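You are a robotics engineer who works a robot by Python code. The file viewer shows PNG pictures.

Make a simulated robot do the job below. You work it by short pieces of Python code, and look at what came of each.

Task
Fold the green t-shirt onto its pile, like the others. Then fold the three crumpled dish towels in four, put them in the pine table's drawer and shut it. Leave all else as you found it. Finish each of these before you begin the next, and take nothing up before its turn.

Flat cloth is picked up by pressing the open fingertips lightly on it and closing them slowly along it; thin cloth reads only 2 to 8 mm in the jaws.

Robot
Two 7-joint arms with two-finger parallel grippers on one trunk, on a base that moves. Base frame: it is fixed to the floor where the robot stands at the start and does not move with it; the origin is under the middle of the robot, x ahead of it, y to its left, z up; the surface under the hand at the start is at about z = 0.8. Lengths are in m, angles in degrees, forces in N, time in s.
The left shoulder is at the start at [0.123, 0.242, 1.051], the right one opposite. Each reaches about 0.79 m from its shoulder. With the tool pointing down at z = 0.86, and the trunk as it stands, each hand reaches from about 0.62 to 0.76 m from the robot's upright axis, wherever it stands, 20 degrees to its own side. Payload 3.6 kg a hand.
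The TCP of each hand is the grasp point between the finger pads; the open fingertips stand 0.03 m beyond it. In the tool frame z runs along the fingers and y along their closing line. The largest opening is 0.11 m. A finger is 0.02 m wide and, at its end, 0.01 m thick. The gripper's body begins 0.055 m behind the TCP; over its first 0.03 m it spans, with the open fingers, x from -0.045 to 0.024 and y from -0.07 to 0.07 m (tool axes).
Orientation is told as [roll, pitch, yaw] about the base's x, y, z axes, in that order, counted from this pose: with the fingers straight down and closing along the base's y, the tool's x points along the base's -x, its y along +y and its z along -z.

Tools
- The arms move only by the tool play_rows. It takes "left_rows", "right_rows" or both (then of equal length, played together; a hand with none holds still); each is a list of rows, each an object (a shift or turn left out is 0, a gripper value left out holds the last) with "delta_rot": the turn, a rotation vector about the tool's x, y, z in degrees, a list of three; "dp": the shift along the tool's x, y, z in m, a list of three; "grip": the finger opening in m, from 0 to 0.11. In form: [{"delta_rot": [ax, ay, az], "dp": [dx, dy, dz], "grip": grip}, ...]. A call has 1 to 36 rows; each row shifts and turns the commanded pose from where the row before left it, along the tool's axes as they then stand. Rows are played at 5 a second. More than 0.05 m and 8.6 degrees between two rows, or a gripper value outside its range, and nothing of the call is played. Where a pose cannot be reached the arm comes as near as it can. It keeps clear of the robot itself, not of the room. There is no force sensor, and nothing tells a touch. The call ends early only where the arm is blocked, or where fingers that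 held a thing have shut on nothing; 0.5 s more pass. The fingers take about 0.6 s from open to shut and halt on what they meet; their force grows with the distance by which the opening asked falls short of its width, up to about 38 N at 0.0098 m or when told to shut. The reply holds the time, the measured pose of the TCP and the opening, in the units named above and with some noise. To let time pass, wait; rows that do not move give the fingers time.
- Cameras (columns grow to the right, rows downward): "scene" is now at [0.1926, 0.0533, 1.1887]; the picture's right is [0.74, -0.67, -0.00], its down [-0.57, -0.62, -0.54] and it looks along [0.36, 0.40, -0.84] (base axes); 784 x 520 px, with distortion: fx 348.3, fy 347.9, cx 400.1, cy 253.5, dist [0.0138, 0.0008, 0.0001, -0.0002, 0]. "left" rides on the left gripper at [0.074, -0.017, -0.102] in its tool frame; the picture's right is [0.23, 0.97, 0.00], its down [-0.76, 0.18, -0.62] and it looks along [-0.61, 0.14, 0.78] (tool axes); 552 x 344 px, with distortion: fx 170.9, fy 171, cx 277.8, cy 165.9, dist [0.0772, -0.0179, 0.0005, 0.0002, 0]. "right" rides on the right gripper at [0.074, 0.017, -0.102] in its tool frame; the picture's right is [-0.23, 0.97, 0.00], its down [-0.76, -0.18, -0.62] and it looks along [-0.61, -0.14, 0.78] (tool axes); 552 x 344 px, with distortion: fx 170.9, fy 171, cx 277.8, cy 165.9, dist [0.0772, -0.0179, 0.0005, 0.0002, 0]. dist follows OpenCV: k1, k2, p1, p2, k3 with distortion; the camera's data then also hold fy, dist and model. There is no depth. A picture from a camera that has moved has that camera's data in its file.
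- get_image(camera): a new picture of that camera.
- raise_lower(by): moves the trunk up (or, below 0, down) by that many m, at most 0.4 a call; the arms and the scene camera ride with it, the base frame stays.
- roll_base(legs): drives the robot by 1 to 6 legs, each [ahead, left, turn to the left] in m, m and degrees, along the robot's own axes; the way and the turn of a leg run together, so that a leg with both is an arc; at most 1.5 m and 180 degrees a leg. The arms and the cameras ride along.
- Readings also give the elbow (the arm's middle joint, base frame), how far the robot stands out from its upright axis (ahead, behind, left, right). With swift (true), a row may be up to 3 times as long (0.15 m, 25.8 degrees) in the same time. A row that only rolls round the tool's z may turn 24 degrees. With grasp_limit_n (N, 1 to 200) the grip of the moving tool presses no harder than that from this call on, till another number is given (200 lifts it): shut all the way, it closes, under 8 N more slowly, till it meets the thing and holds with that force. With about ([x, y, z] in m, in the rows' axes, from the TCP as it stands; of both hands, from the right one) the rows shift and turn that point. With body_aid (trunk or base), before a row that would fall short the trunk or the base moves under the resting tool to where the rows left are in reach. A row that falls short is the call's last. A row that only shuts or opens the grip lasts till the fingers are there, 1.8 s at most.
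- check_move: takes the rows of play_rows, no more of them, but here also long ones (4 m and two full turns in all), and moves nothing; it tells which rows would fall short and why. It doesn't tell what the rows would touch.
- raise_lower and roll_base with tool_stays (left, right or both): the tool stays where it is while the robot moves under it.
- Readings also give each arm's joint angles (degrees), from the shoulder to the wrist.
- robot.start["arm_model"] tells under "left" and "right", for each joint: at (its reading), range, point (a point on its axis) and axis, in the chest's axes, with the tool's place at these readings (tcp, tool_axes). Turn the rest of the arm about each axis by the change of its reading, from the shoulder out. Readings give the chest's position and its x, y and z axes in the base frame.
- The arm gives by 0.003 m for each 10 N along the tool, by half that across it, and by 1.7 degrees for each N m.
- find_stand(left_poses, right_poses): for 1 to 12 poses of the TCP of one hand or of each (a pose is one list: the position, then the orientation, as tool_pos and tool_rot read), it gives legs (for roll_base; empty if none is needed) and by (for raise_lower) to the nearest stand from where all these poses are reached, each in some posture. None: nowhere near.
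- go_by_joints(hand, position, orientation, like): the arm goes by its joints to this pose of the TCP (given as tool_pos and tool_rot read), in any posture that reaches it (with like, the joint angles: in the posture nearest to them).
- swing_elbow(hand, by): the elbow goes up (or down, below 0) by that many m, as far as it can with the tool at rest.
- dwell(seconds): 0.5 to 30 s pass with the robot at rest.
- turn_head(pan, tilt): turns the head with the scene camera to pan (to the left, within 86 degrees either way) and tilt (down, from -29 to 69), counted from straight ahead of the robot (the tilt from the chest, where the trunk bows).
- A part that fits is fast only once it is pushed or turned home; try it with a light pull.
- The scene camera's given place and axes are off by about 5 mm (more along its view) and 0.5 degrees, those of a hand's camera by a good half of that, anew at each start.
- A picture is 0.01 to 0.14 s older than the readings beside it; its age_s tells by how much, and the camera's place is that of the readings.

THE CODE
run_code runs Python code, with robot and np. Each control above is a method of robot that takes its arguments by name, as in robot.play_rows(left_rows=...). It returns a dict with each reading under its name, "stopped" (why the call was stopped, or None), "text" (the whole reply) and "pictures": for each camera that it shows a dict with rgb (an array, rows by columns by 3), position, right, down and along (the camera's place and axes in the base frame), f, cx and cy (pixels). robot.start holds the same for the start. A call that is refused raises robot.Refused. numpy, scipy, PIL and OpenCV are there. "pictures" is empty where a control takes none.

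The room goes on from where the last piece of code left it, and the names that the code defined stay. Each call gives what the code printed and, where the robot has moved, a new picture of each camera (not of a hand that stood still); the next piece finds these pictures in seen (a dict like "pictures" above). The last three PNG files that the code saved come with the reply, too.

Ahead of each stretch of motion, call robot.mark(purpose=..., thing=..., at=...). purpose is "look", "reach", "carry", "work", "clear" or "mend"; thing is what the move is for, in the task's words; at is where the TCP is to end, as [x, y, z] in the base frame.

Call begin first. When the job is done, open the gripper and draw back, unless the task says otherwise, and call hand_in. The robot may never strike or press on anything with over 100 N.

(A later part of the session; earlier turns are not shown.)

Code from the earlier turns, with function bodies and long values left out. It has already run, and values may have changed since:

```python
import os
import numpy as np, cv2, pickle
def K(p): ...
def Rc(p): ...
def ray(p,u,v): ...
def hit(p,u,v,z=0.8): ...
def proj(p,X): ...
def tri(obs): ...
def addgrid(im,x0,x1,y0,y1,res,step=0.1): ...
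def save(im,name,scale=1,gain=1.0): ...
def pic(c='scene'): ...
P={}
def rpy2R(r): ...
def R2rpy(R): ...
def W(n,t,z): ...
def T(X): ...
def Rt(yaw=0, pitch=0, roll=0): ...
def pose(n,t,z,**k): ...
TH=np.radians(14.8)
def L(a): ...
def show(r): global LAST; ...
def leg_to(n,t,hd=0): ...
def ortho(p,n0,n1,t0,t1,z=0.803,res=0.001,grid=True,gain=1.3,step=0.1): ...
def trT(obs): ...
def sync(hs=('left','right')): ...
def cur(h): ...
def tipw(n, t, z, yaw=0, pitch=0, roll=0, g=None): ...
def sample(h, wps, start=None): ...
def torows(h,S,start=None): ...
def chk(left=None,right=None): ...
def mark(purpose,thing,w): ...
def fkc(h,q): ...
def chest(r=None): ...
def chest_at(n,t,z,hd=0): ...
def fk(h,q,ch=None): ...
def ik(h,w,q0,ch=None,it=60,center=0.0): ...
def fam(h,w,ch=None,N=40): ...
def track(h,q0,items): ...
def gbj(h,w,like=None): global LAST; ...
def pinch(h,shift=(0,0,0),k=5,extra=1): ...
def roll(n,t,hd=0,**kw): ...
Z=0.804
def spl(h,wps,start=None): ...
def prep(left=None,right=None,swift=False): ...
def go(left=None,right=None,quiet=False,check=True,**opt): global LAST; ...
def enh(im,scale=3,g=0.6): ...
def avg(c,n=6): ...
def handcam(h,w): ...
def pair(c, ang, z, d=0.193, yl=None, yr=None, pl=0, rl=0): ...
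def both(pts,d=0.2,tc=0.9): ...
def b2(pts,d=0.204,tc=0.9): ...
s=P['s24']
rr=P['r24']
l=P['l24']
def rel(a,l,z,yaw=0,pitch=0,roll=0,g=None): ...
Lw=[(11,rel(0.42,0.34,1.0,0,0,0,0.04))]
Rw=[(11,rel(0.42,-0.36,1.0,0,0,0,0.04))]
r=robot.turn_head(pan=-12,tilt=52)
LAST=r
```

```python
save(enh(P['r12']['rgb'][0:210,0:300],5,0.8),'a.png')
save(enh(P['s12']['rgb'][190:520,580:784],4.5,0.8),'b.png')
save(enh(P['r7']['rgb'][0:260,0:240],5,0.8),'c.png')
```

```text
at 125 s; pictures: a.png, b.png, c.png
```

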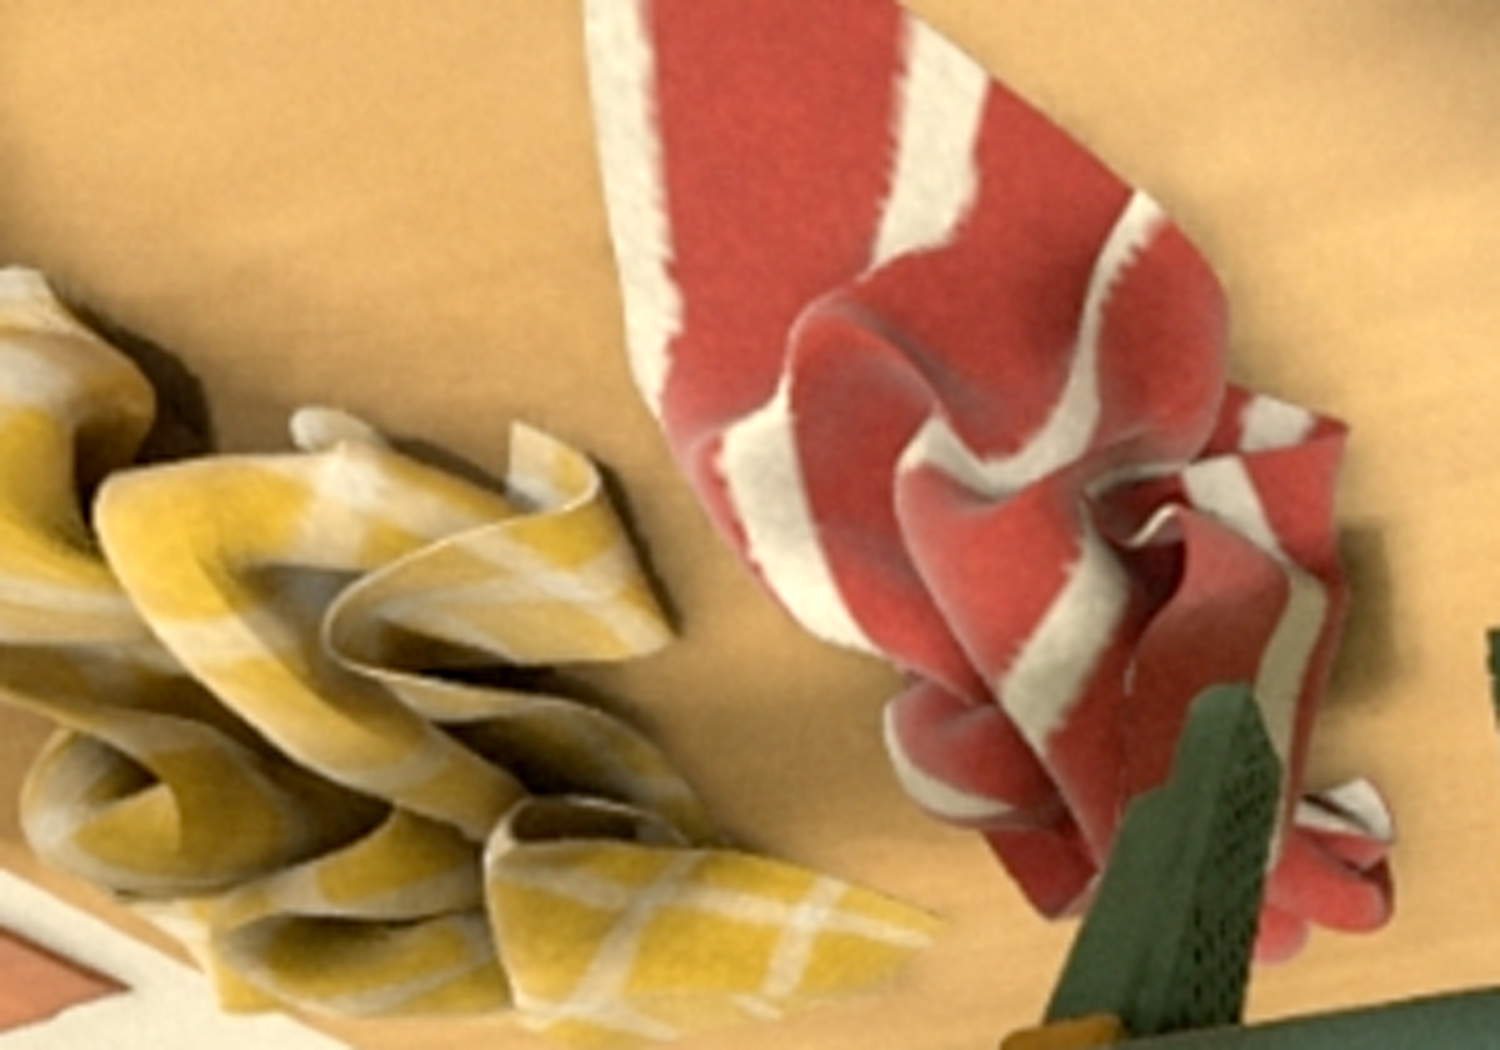

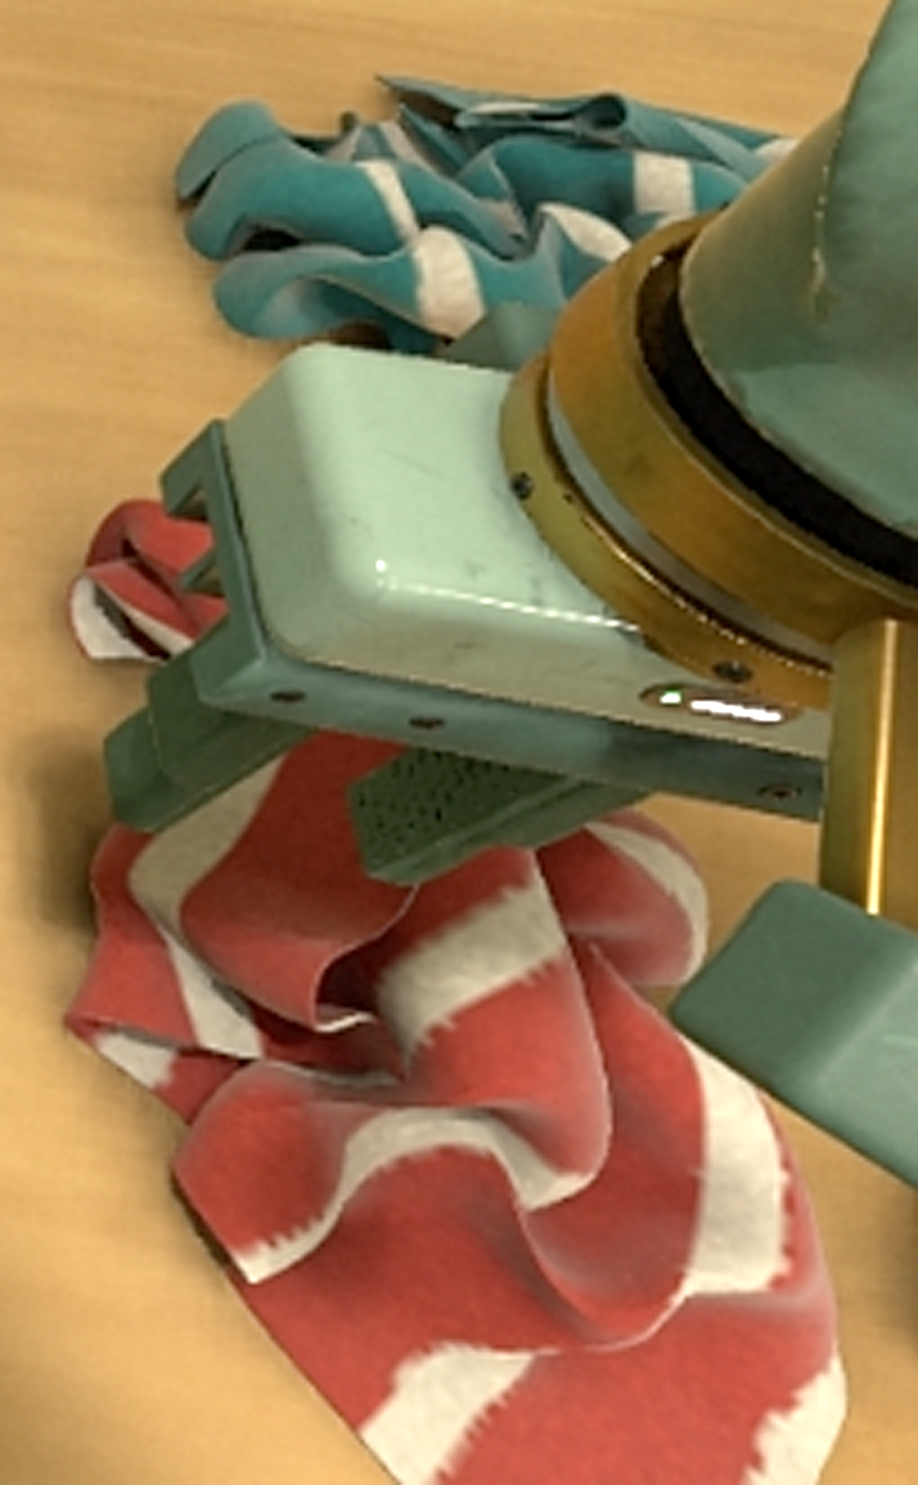

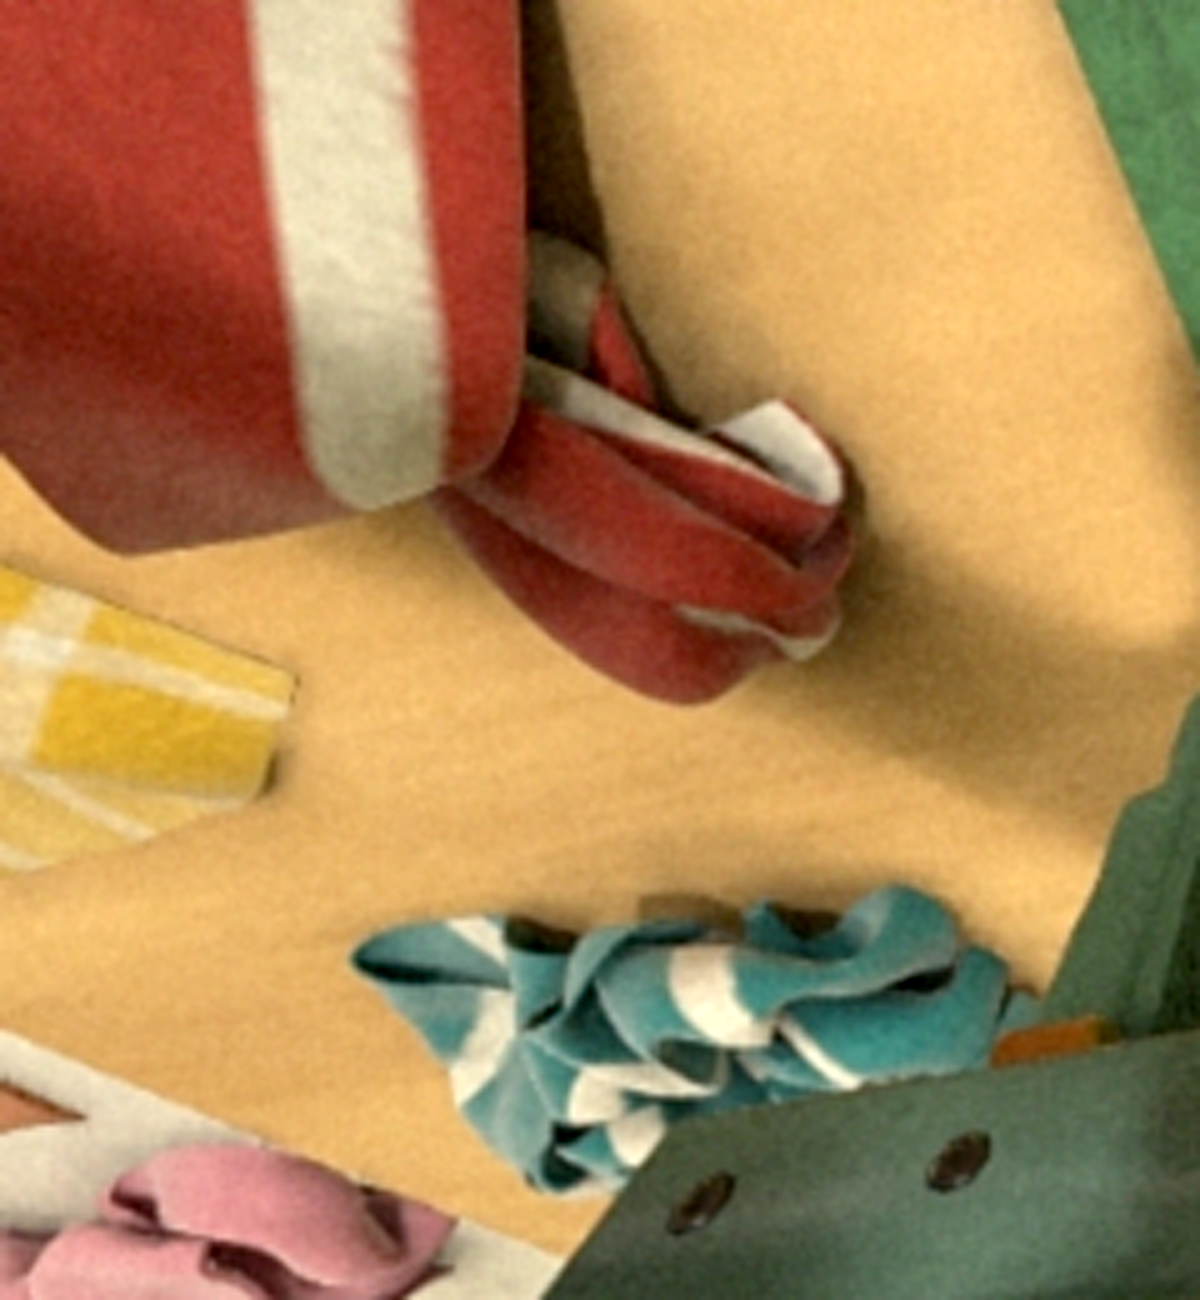

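```python
s=P['s25']
def zs(x,y,ox=330,oy=230,k=6.5): return ox+(x+0.5)/k-0.5,oy+(y+0.5)/k-0.5
trT([(s,*zs(562,1017)),(P['r13'],176/2.6,(762-572)/2.6),(P['r1'],585/3,295/3)])
trT([(P['r13'],176/2.6,(762-572)/2.6),(P['r1'],585/3,295/3)])
for z in (0.804,0.81): print(T(hit(s,*zs(562,1017),z)),T(hit(s,*zs(700,700),z)),T(hit(s,*zs(380,932),z)),T(hit(P['r1'],585/3,295/3,z)),T(hit(P['r1'],600/3,430/3,z)))
```

```text
[ 0.2967 -0.161   0.8163] [array([ 0.8, -3.4]), array([-2.3, -4.1]), array([ 0.9, -0.5])]
[ 0.2991 -0.1652  0.8133] [array([-1.1, -1.9]), array([0.8, 1.5])]
[ 0.2953 -0.1598  0.804 ] [ 0.3712 -0.2178  0.804 ] [ 0.3262 -0.1184  0.804 ] [ 0.2974 -0.1698  0.804 ] [ 0.367  -0.2254  0.804 ]
[ 0.2935 -0.1592  0.81  ] [ 0.3687 -0.2166  0.81  ] [ 0.3241 -0.1182  0.81  ] [ 0.297  -0.1664  0.81  ] [ 0.3653 -0.2209  0.81  ]
at 125 s; pictures: none, as the robot has not moved
```

```python
def edgegrasp(c,d,along=0.02,op=0.036,out=0.005,side=1):
    # c corner, d unit direction of the held edge, side: +1 if the cloth lies to the left of d
    d=np.array(d,float);d/=np.linalg.norm(d); w=np.array([-d[1],d[0]])*side
    return np.array(c)+d*along+w*(op/2-out),np.degrees(np.arctan2(d[1],d[0])),w
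g,yaw,w=edgegrasp((0.298,-0.165),(0.775,-0.63));print(g,yaw)
Lw=[(7,tipw(0.345,-0.05,0.93,yaw*0.75,0,0,0.04)),(5,tipw(g[0],g[1],0.845,yaw,0,0,0.036))]
mark('reach','red dish towel, corner',tipw(g[0],g[1],Z))
r=go(Lw)
P['l26']=avg('left',3)
save(ortho(P['l26'],0.22,0.45,-0.3,-0.02,0.806,0.0003,gain=2.2,step=0.02),'a.png')
```

```text
[ 0.3217 -0.1675] -39.1077723826809
left ntz [ 0.321  -0.1679  0.8752] ypr [-39.2  -0.1   0. ] open 0.0348 q [83.1, -6.3, -112.2, 89.7, 100.7, -82.6, 85.3] elb [0.3432 0.1008 1.1719]
right ntz [ 0.4086 -0.4364  1.0302] ypr [ 0. -0.  0.] open 0.0401 q [77.7, 70.1, -74.0, 112.7, 120.6, -111.7, 77.9] elb [ 0.173  -0.6054  1.2161]
t 128.0 base nt [-0.0075 -0.0798] hd -0.0 chest [ 0.026  -0.0799  1.2504] bow 5.6 travel [-0.364, 0.399] out [0.47, 0.32, 0.3, 0.6] stopped None
left 13 rows, meas-cmd [-0.7 -0.3  0.2]
at 128 s; pictures: scene, left, a.png
```

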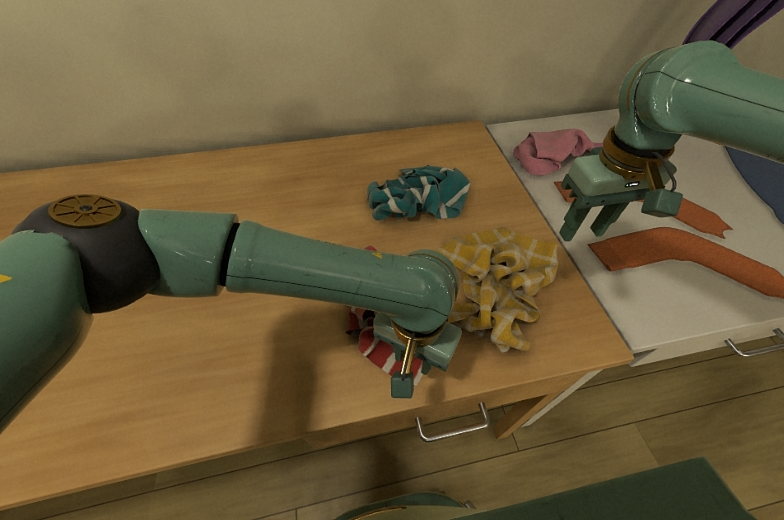

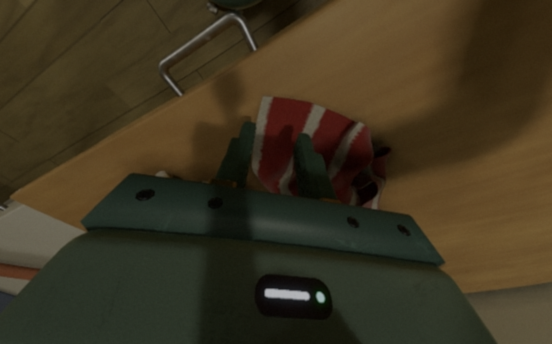

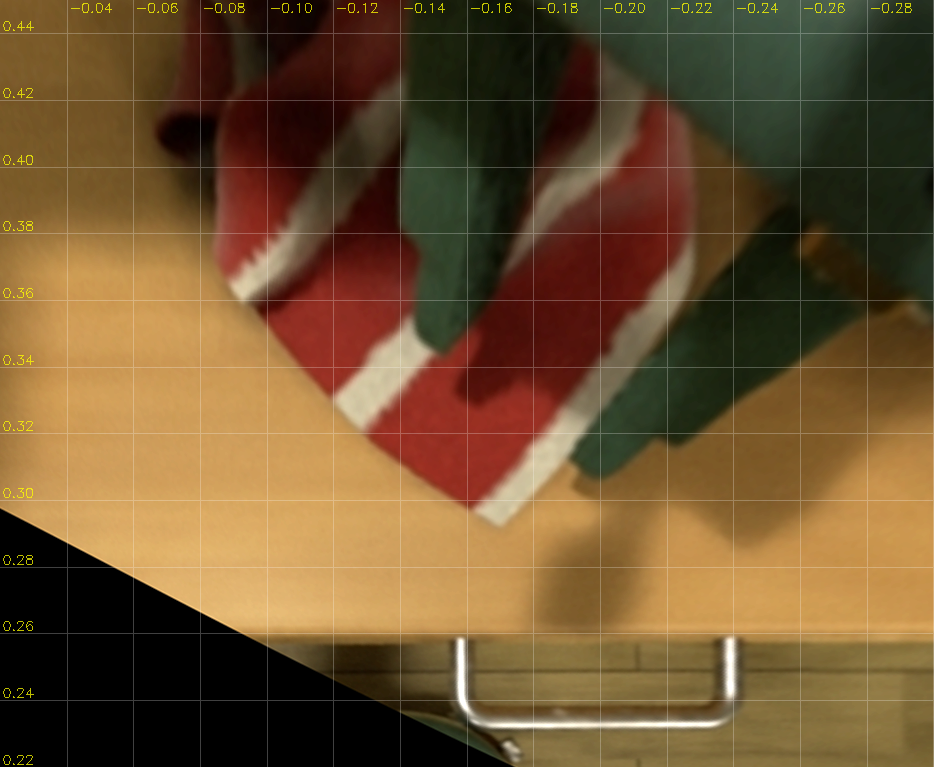

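```python
g,yaw,w=edgegrasp((0.293,-0.170),(0.77,-0.64),along=0.018)
r=go([(2,tipw(g[0],g[1],0.813,yaw,0,2,0.036)),(2,tipw(g[0],g[1],0.801,yaw,0,2,0.036))])
r=go(pinch('left',(w[0]*0.016,w[1]*0.016,0),k=4))
c=cur('left')
mark('work','red dish towel, spread it',tipw(0.42,0.3,1.0))
r=go([(4,[c[0]+0.005,c[1]+0.01,c[2]+0.05])])
P['l27']=avg('left',3); save(enh(P['l27']['rgb'][40:220,150:420],5),'a.png')
```

```text
left ntz [ 0.3141 -0.1724  0.8319] ypr [-39.7  -0.    2. ] open 0.0348 q [77.8, -9.5, -115.7, 83.8, 95.6, -80.8, 84.5] elb [0.3304 0.0845 1.1441]
right ntz [ 0.4085 -0.4366  1.0301] ypr [ 0. -0.  0.] open 0.0401 q [77.7, 70.2, -74.0, 112.7, 120.6, -111.7, 77.9] elb [ 0.173  -0.6054  1.2161]
t 129.2 base nt [-0.0075 -0.0798] hd -0.0 chest [ 0.0259 -0.0801  1.2504] bow 5.6 travel [-0.364, 0.399] out [0.47, 0.32, 0.3, 0.6] stopped None
left 4 rows, meas-cmd [-0.4 -0.1  0.9]
left ntz [ 0.3238 -0.1602  0.8325] ypr [-39.7  -0.    1.9] open 0.0019 q [78.3, -7.1, -115.5, 84.8, 95.4, -80.3, 83.0] elb [0.3349 0.0968 1.1461]
right ntz [ 0.4085 -0.4365  1.0301] ypr [ 0. -0.  0.] open 0.0401 q [77.7, 70.2, -73.9, 112.7, 120.6, -111.7, 77.9] elb [ 0.1727 -0.6063  1.2163]
t 130.3 base nt [-0.0075 -0.0798] hd -0.0 chest [ 0.0259 -0.0801  1.2504] bow 5.6 travel [-0.364, 0.399] out [0.47, 0.32, 0.3, 0.6] stopped None
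left 5 rows, meas-cmd [-0.9 -0.2  1.5]
left ntz [ 0.3296 -0.15    0.8817] ypr [-39.7  -0.    2.1] open 0.0019 q [85.1, -4.2, -112.8, 92.4, 101.0, -83.8, 85.8] elb [0.3473 0.112  1.182 ]
right ntz [ 0.4085 -0.4367  1.03  ] ypr [ 0. -0.  0.] open 0.0401 q [77.7, 70.2, -73.9, 112.7, 120.6, -111.7, 77.9] elb [ 0.1727 -0.6063  1.2163]
t 131.7 base nt [-0.0075 -0.0798] hd -0.0 chest [ 0.026  -0.0802  1.2503] bow 5.6 travel [-0.364, 0.399] out [0.47, 0.32, 0.3, 0.6] stopped None
left 4 rows, meas-cmd [-0.1  0.   0.7]
at 132 s; pictures: scene, left, a.png
```

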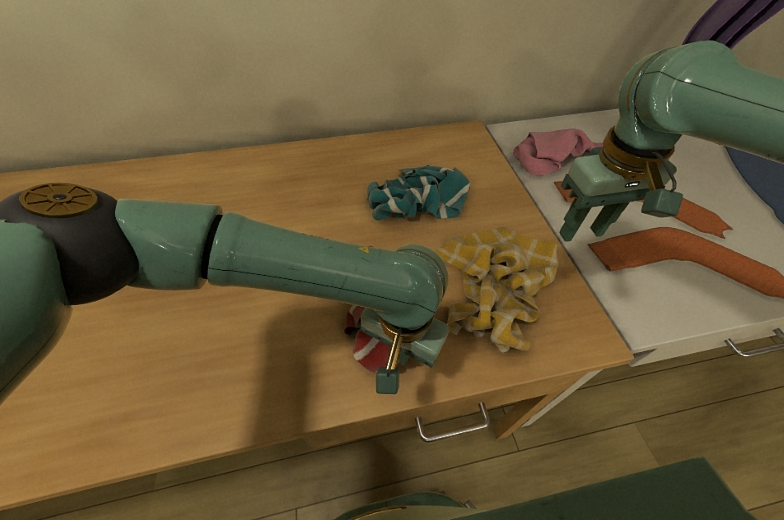

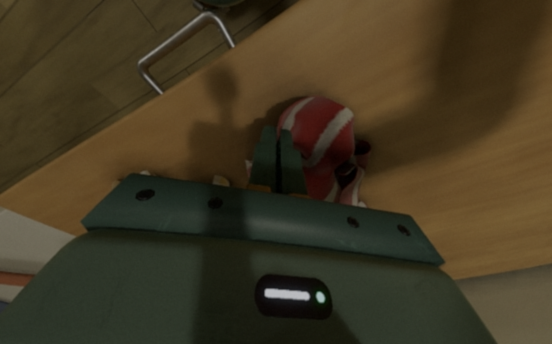

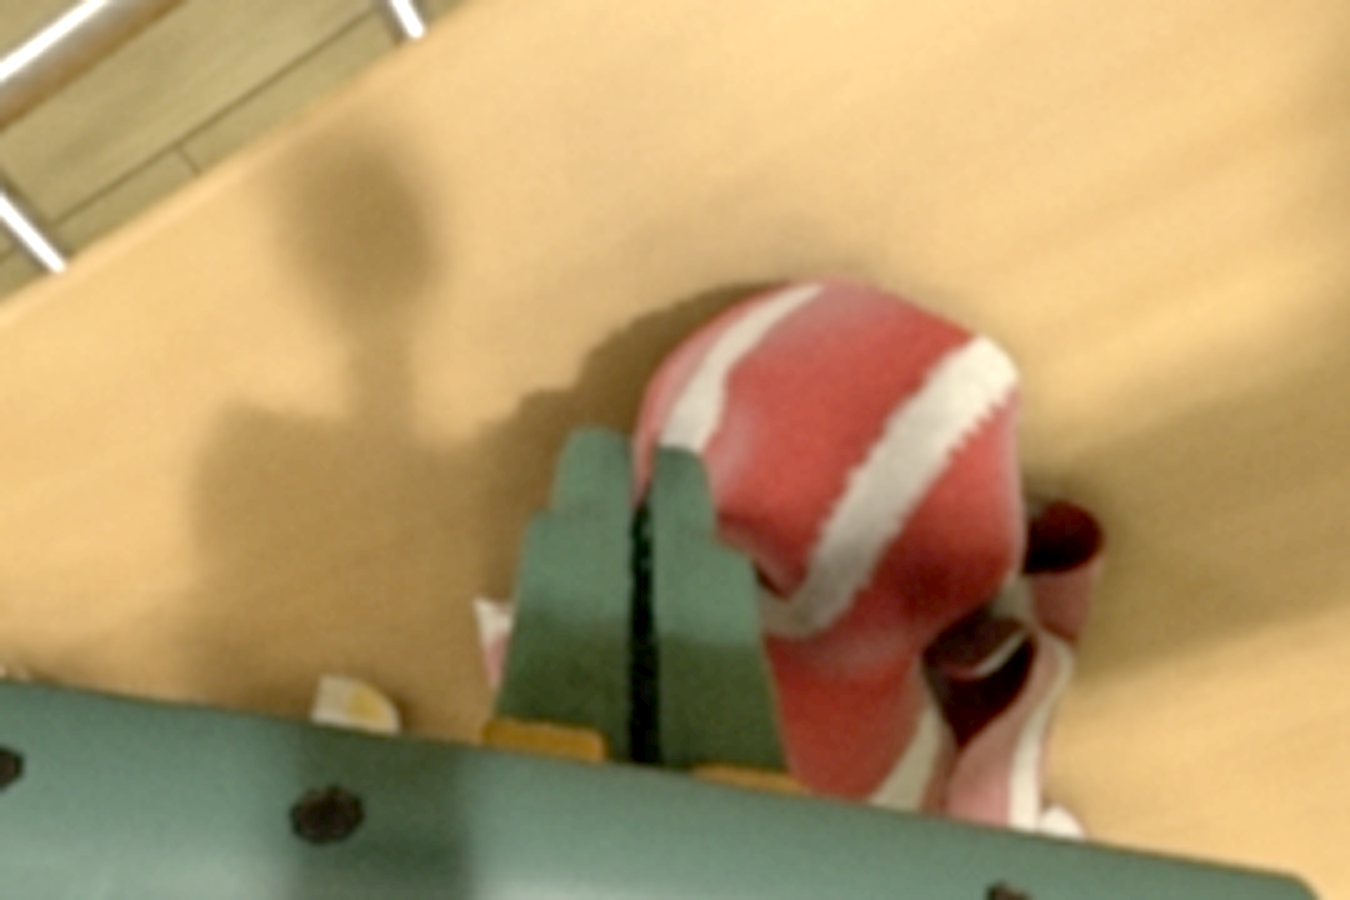

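```python
Lw=[(5,tipw(0.39,-0.07,1.03,-55,0,0)),(7,tipw(0.46,0.10,1.25,-90,0,0))]
Rw=[(12,tipw(0.42,-0.36,1.05,50,0,0,0.04))]
r=go(Lw,Rw)
r=roll(-0.01,0.17,0)
r=robot.turn_head(pan=8,tilt=45);LAST=r
P['s28']=avg('scene',4);P['r28']=avg('right',4);P['l28']=avg('left',3)
```

```text
left ntz [0.4598 0.1001 1.2811] ypr [-90.1   0.3   0. ] open 0.0019 q [124.0, 34.6, -90.3, 87.7, 163.7, -134.7, 16.6] elb [0.2857 0.3145 1.3791]
right ntz [ 0.4195 -0.3603  1.0801] ypr [49.9 -0.1  0.1] open 0.0401 q [83.8, 58.2, -71.4, 113.8, 131.9, -125.2, 48.4] elb [ 0.2302 -0.5727  1.2199]
t 134.6 base nt [-0.0075 -0.0798] hd -0.0 chest [ 0.0259 -0.0804  1.2505] bow 5.5 travel [-0.364, 0.399] out [0.53, 0.32, 0.46, 0.56] stopped None
left 12 rows, meas-cmd [-0.2  0.1  1.1]
right 12 rows, meas-cmd [-0.5 -0.3  0.1]
left ntz [0.458  0.348  1.2801] ypr [-90.   -0.    0.1] open 0.0019 q [124.0, 34.5, -90.4, 87.8, 163.6, -134.7, 16.7] elb [0.2842 0.5631 1.379 ]
right ntz [ 0.4185 -0.1123  1.0804] ypr [49.9 -0.1  0.2] open 0.0401 q [83.9, 58.2, -71.4, 113.6, 132.0, -125.3, 48.4] elb [ 0.2289 -0.3242  1.22  ]
t 136.7 base nt [-0.0121  0.167 ] hd -0.0 chest [0.0239 0.1669 1.2506] bow 5.6 travel [-0.364, 0.399] out [0.53, 0.32, 0.46, 0.57] stopped None
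at 139 s; pictures: scene, right, left
```

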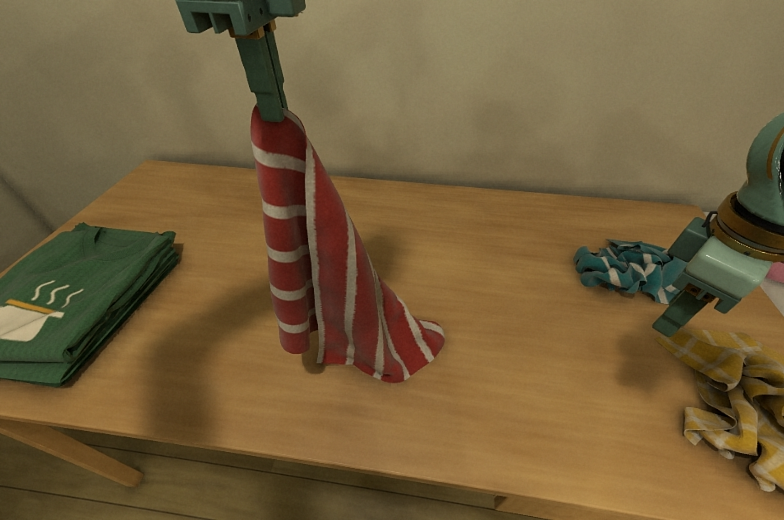

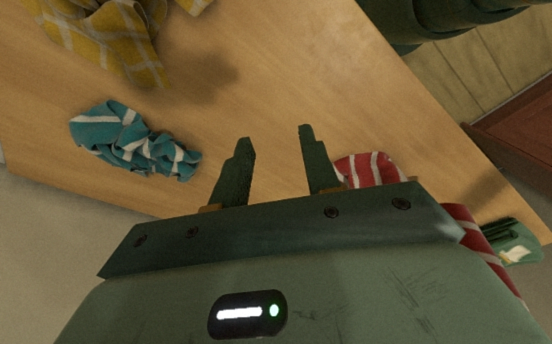

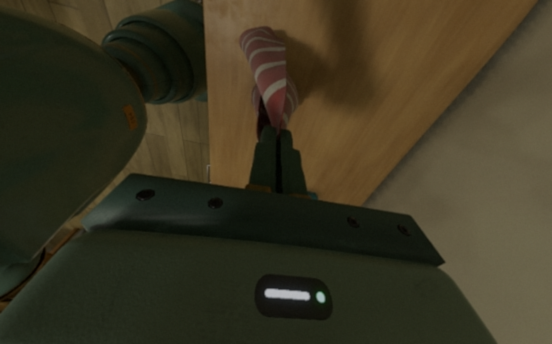

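```python
P['s28']=avg('scene',10);P['l28']=avg('left',8)
save(enh(P['s28']['rgb'][90:400,230:470],4.5,0.8),'a.png')
save(enh(P['l28']['rgb'][10:150,210:330],9,0.7),'b.png')
s=P['s28']
for z in (0.805,0.82,0.84,0.86): print(z,T(hit(s,318,363,z)),T(hit(s,388,382,z)),T(hit(s,440,328,z)))
```

```text
0.805 [0.4146 0.3737 0.805 ] [0.3968 0.2396 0.805 ] [0.5214 0.1547 0.805 ]
0.82 [0.4074 0.3689 0.82  ] [0.39   0.2381 0.82  ] [0.5115 0.1554 0.82  ]
0.84 [0.3978 0.3624 0.84  ] [0.381  0.2361 0.84  ] [0.4984 0.1562 0.84  ]
0.86 [0.3882 0.356  0.86  ] [0.3721 0.2341 0.86  ] [0.4853 0.157  0.86  ]
at 141 s; pictures: a.png, b.png
```

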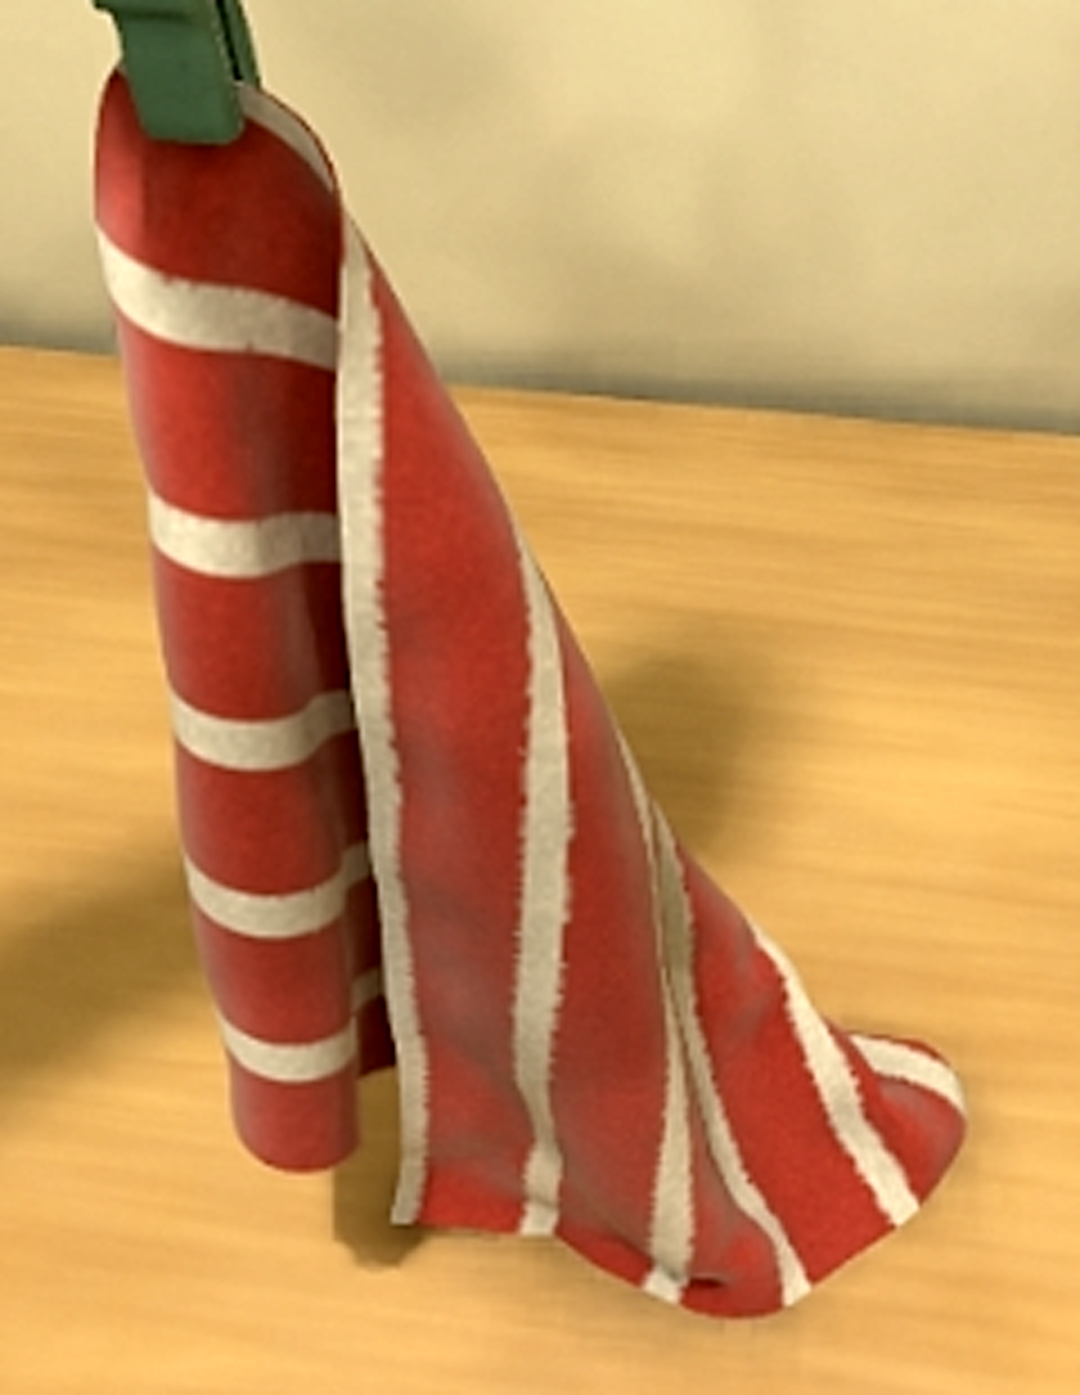

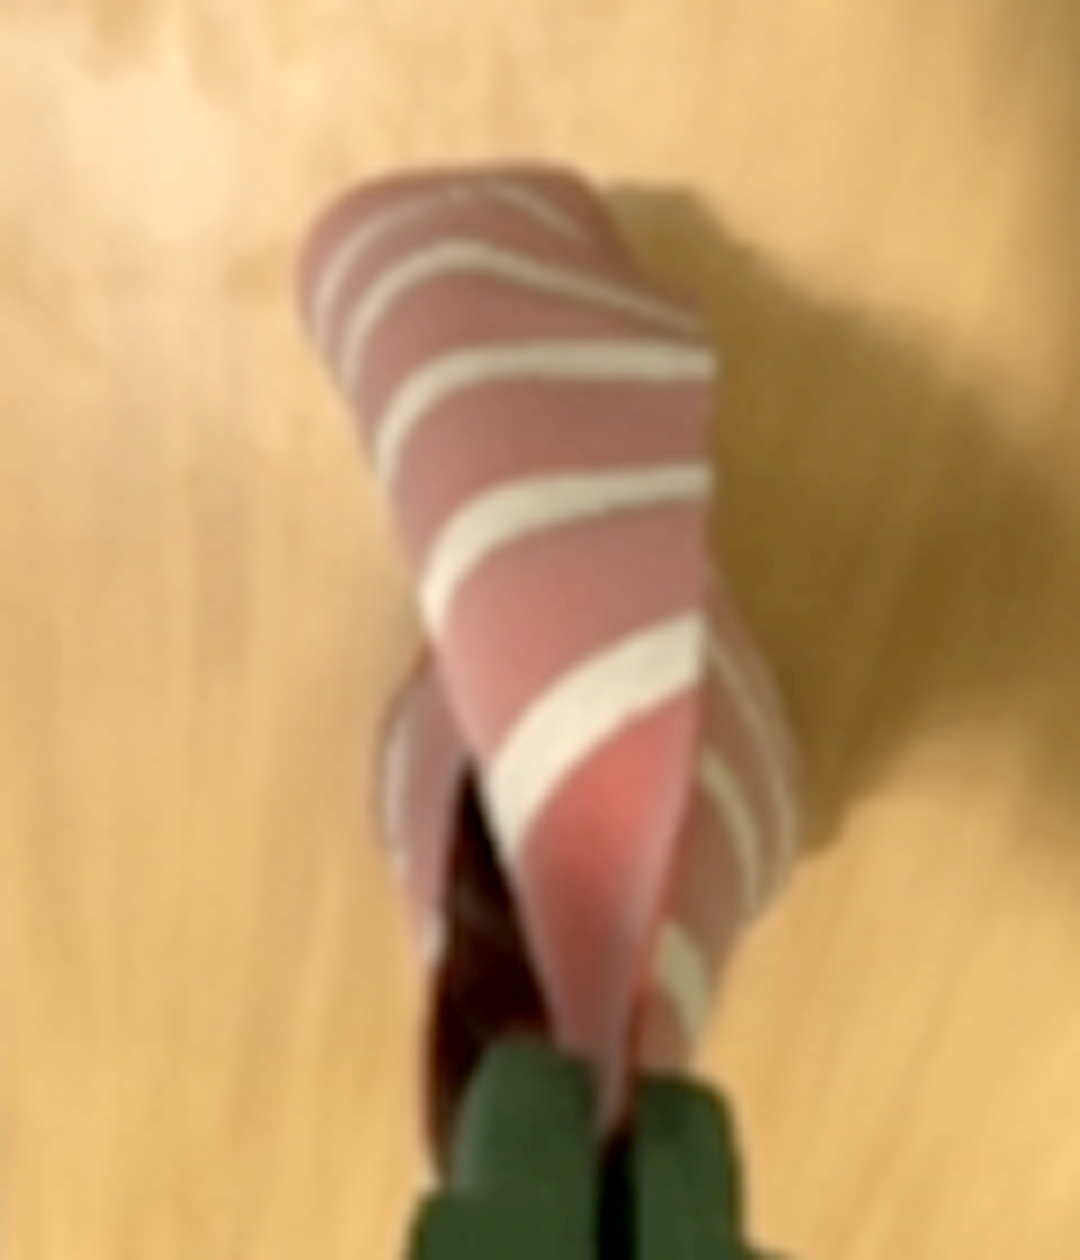

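```python
mark('work','red dish towel, lay its next corner flat',tipw(0.58,0.42,1.1))
r=roll(0.0,0.32,0,tool_stays='left')
Lw=[(3,tipw(0.53,0.365,1.225,-90,0,8)),(4,tipw(0.615,0.40,1.10,-90,0,18))]
Rw=[(7,tipw(0.36,0.22,0.95,15,0,0,0.036))]
r=go(Lw,Rw)
P['s29']=avg('scene',6);P['r29']=avg('right',4)
save(np.hstack([ortho(P['s29'],0.25,0.75,0.05,0.55,0.805,0.0007,gain=1.6,step=0.05),ortho(P['r29'],0.25,0.75,0.05,0.55,0.805,0.0007,gain=1.6,step=0.05)]),'a.png')
```

```text
left ntz [0.4584 0.3486 1.2798] ypr [-90.   -0.    0.1] open 0.0019 q [124.6, 11.9, -90.3, 77.1, 161.7, -126.7, 22.7] elb [0.3277 0.598  1.4001]
right ntz [0.431  0.0407 1.0806] ypr [49.9 -0.1  0.2] open 0.0401 q [83.9, 58.2, -71.4, 113.6, 132.0, -125.3, 48.4] elb [ 0.2414 -0.1712  1.22  ]
t 145.1 base nt [0.0036 0.3211] hd 0.1 chest [0.0368 0.3203 1.2505] bow 5.6 travel [-0.364, 0.399] out [0.52, 0.32, 0.34, 0.56] stopped None
left ntz [0.6059 0.3994 1.1288] ypr [-89.9  -0.2  17.8] open 0.0019 q [99.5, 15.8, -84.7, 71.4, 110.3, -105.7, -1.2] elb [0.3633 0.6189 1.273 ]
right ntz [0.3598 0.2205 0.9796] ypr [14.8 -0.2 -0.1] open 0.0371 q [79.2, 32.8, -88.1, 121.5, 111.1, -111.5, 109.8] elb [ 0.323  -0.0657  1.1721]
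t 147.2 base nt [0.0035 0.3211] hd 0.1 chest [0.0368 0.3202 1.2503] bow 5.6 travel [-0.364, 0.399] out [0.64, 0.32, 0.37, 0.45] stopped None
left 8 rows, meas-cmd [ 0.2 -0.6  0.3]
right 8 rows, meas-cmd [-0.2  0.5 -0.4]
at 148 s; pictures: scene, right, left, a.png
```

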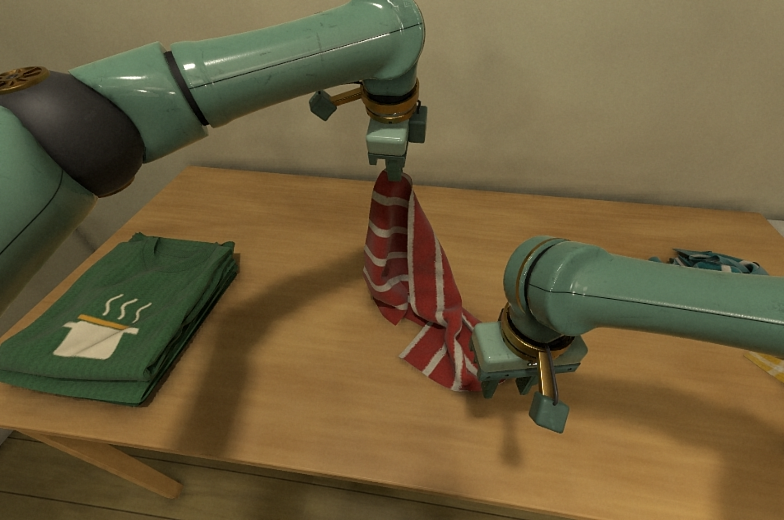

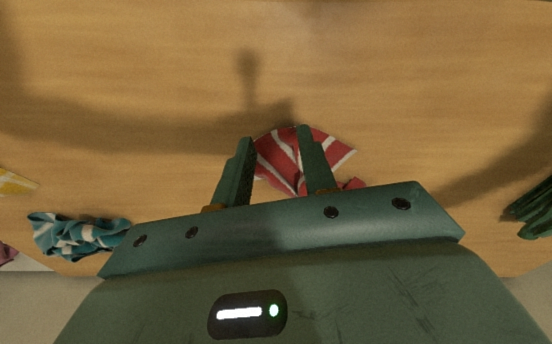

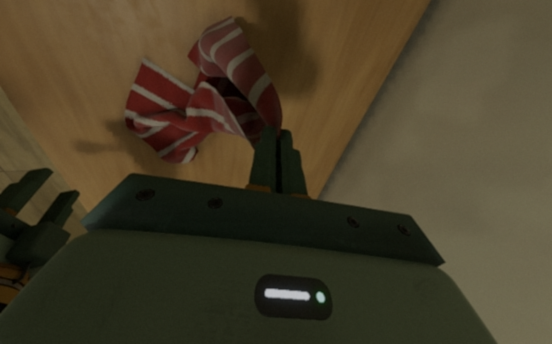

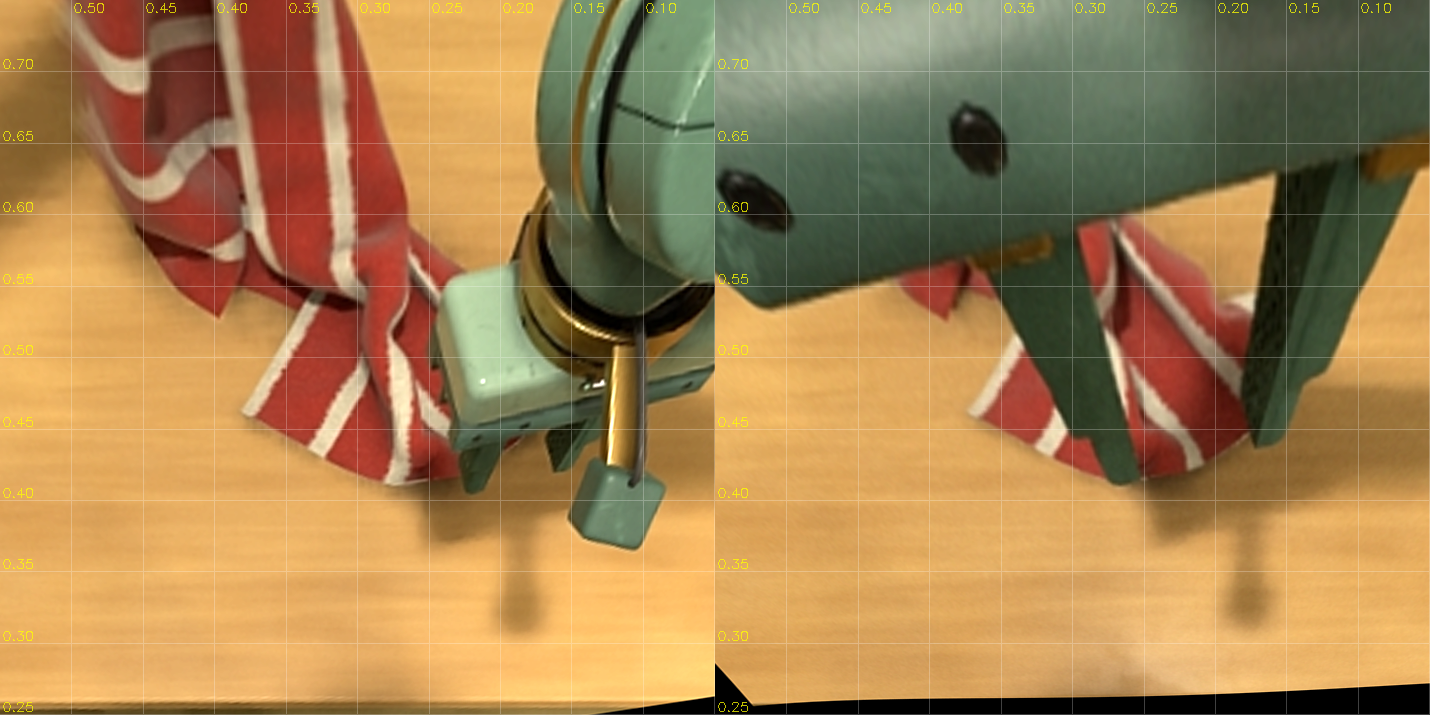

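```python
trT([(P['s29'],399.5,356),(P['r29'],357,151),(seen['left'],142,58)])
g,yaw,w=edgegrasp((0.461,0.374),(0.83,-0.55),along=0.018,side=-1);print(g,yaw)
mark('reach','red dish towel, second corner',tipw(g[0],g[1],Z))
r=go(None,[(7,tipw(g[0]-0.004,g[1],0.835,yaw,0,-2,0.036)),(3,tipw(g[0],g[1],0.8005,yaw,0,-2,0.036))])
P['r30']=avg('right',3); save(enh(P['r30']['rgb'][40:220,150:420],5),'a.png')
```

```text
[0.4603 0.3745 0.8085] [array([2. , 0.1]), array([ 1.4, -0.2]), array([ 0.2, -1.1])]
[0.4688 0.3532] -33.530469667133104
left ntz [0.6045 0.3998 1.1287] ypr [-89.9  -0.1  17.9] open 0.0019 q [99.5, 16.0, -84.8, 71.8, 110.2, -105.6, -1.0] elb [0.3623 0.6198 1.2729]
right ntz [0.4691 0.3546 0.8337] ypr [-33.6   0.1  -1.8] open 0.0337 q [67.4, -2.3, -90.6, 59.3, 93.4, -93.8, 126.5] elb [0.3299 0.1206 1.102 ]
t 150.6 base nt [0.0035 0.3211] hd 0.1 chest [0.036  0.3203 1.2505] bow 5.5 travel [-0.364, 0.399] out [0.64, 0.32, 0.37, 0.3] stopped None
right 11 rows, meas-cmd [-0.3  0.6  3.2]
at 151 s; pictures: scene, right, a.png
```

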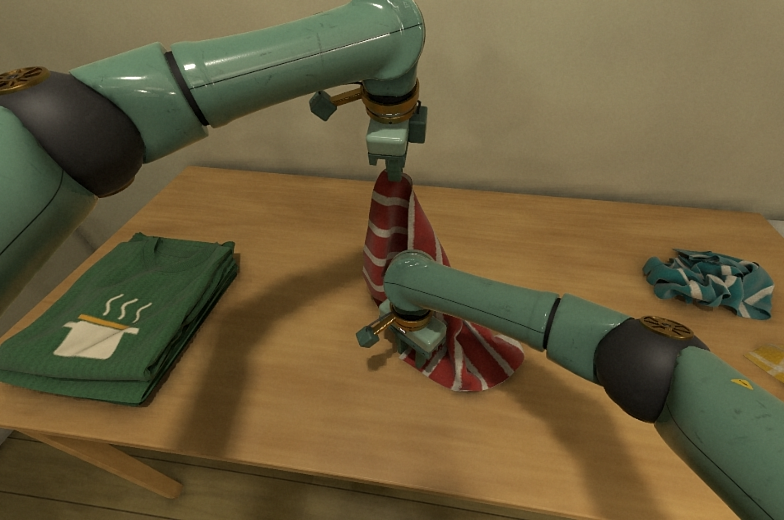

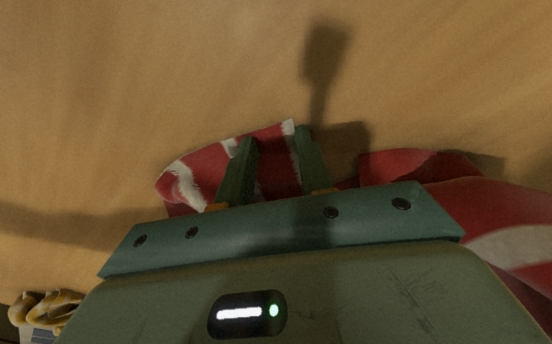

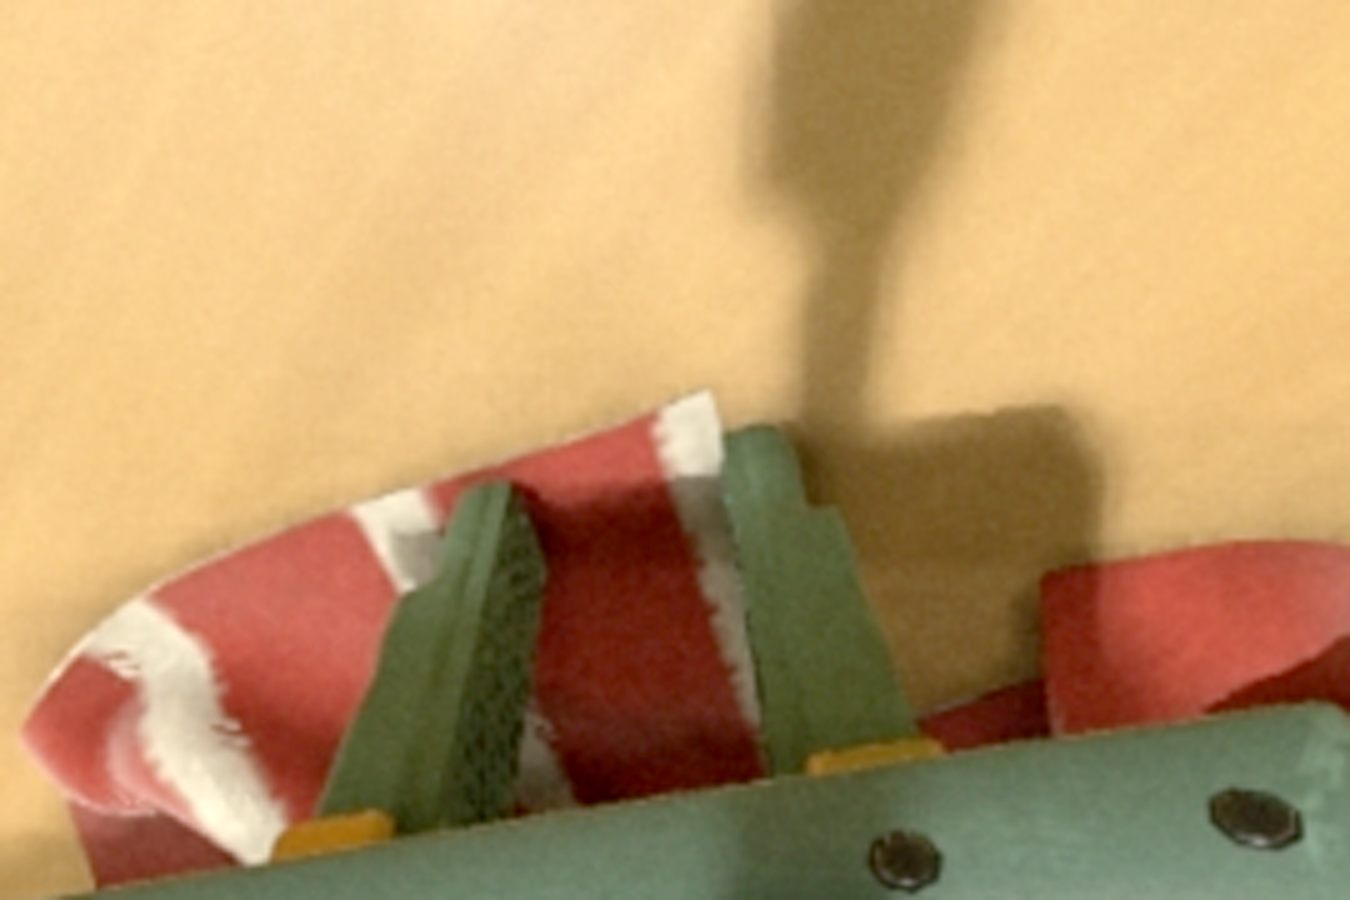

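```python
mark('work','red dish towel, spread it',tipw(0.45,0.12,1.17))
r=go(None,pinch('right',(w[0]*0.016,w[1]*0.016,0),k=4))
if r['right_opening']>0.001:
    Rw=[(3,tipw(0.455,0.325,0.87,-18,0,0)),(6,tipw(0.45,0.22,1.05,35,0,0)),(7,tipw(0.45,0.12,1.17,90,0,0))]
    Lw=[(3,tipw(0.60,0.42,1.11,-90,0,15)),(6,tipw(0.52,0.48,1.15,-90,0,6)),(7,tipw(0.45,0.52,1.17,-90,0,0))]
    r=go(Lw,Rw)
```

```text
left ntz [0.6047 0.3999 1.1288] ypr [-89.9  -0.1  17.9] open 0.0019 q [99.5, 16.0, -84.8, 71.8, 110.2, -105.6, -1.0] elb [0.3623 0.6198 1.2729]
right ntz [0.4609 0.3423 0.8331] ypr [-33.4   0.1  -1.9] open 0.0 q [67.3, 1.0, -91.1, 64.7, 93.3, -94.4, 128.7] elb [0.3312 0.1027 1.1001]
t 151.8 base nt [0.0035 0.3211] hd 0.1 chest [0.0364 0.3204 1.2504] bow 5.5 travel [-0.364, 0.399] out [0.64, 0.32, 0.37, 0.3] stopped None
right 5 rows, meas-cmd [0.4 1.6 2.6]
at 152 s; pictures: scene, right
```

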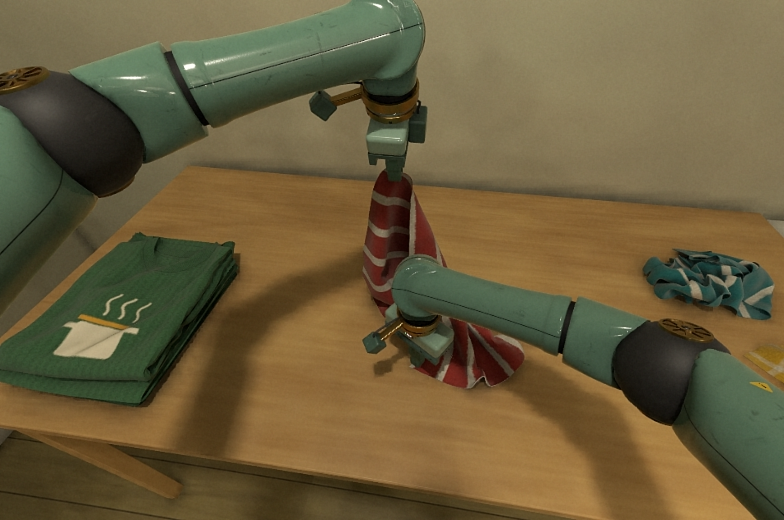

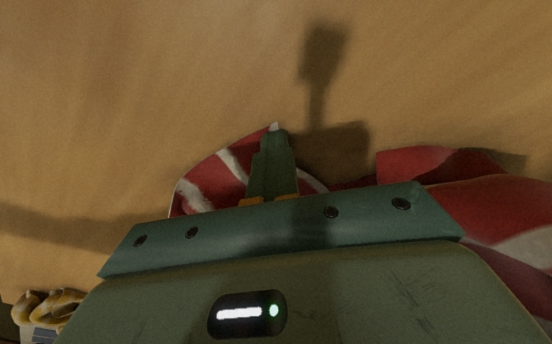

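```python
c=cur('right')
mark('mend','red dish towel, second corner',c)
r=go(None,[(2,[None,None,c[2]+0.012,None,None,0]),(3,[c[0]+w[0]*0.014,c[1]+w[1]*0.014,c[2]+0.022,None,None,0,0.036])])
P['r30']=avg('right',3); save(ortho(P['r30'],0.38,0.56,0.24,0.44,0.805,0.0002,gain=2,step=0.02),'a.png')
```

```text
left ntz [0.605  0.3998 1.1286] ypr [-89.9  -0.1  17.8] open 0.0019 q [99.5, 16.0, -84.8, 71.8, 110.2, -105.7, -1.0] elb [0.3623 0.6198 1.2729]
right ntz [0.4521 0.329  0.8527] ypr [-33.3  -0.2   0.1] open 0.0362 q [68.6, 6.7, -90.8, 75.1, 93.7, -95.3, 133.0] elb [0.3355 0.0718 1.1069]
t 153.4 base nt [0.0035 0.3211] hd 0.1 chest [0.0364 0.3206 1.2505] bow 5.6 travel [-0.364, 0.399] out [0.64, 0.32, 0.37, 0.31] stopped None
right 5 rows, meas-cmd [-0.7 -0.1  0.2]
at 153 s; pictures: scene, right, a.png
```

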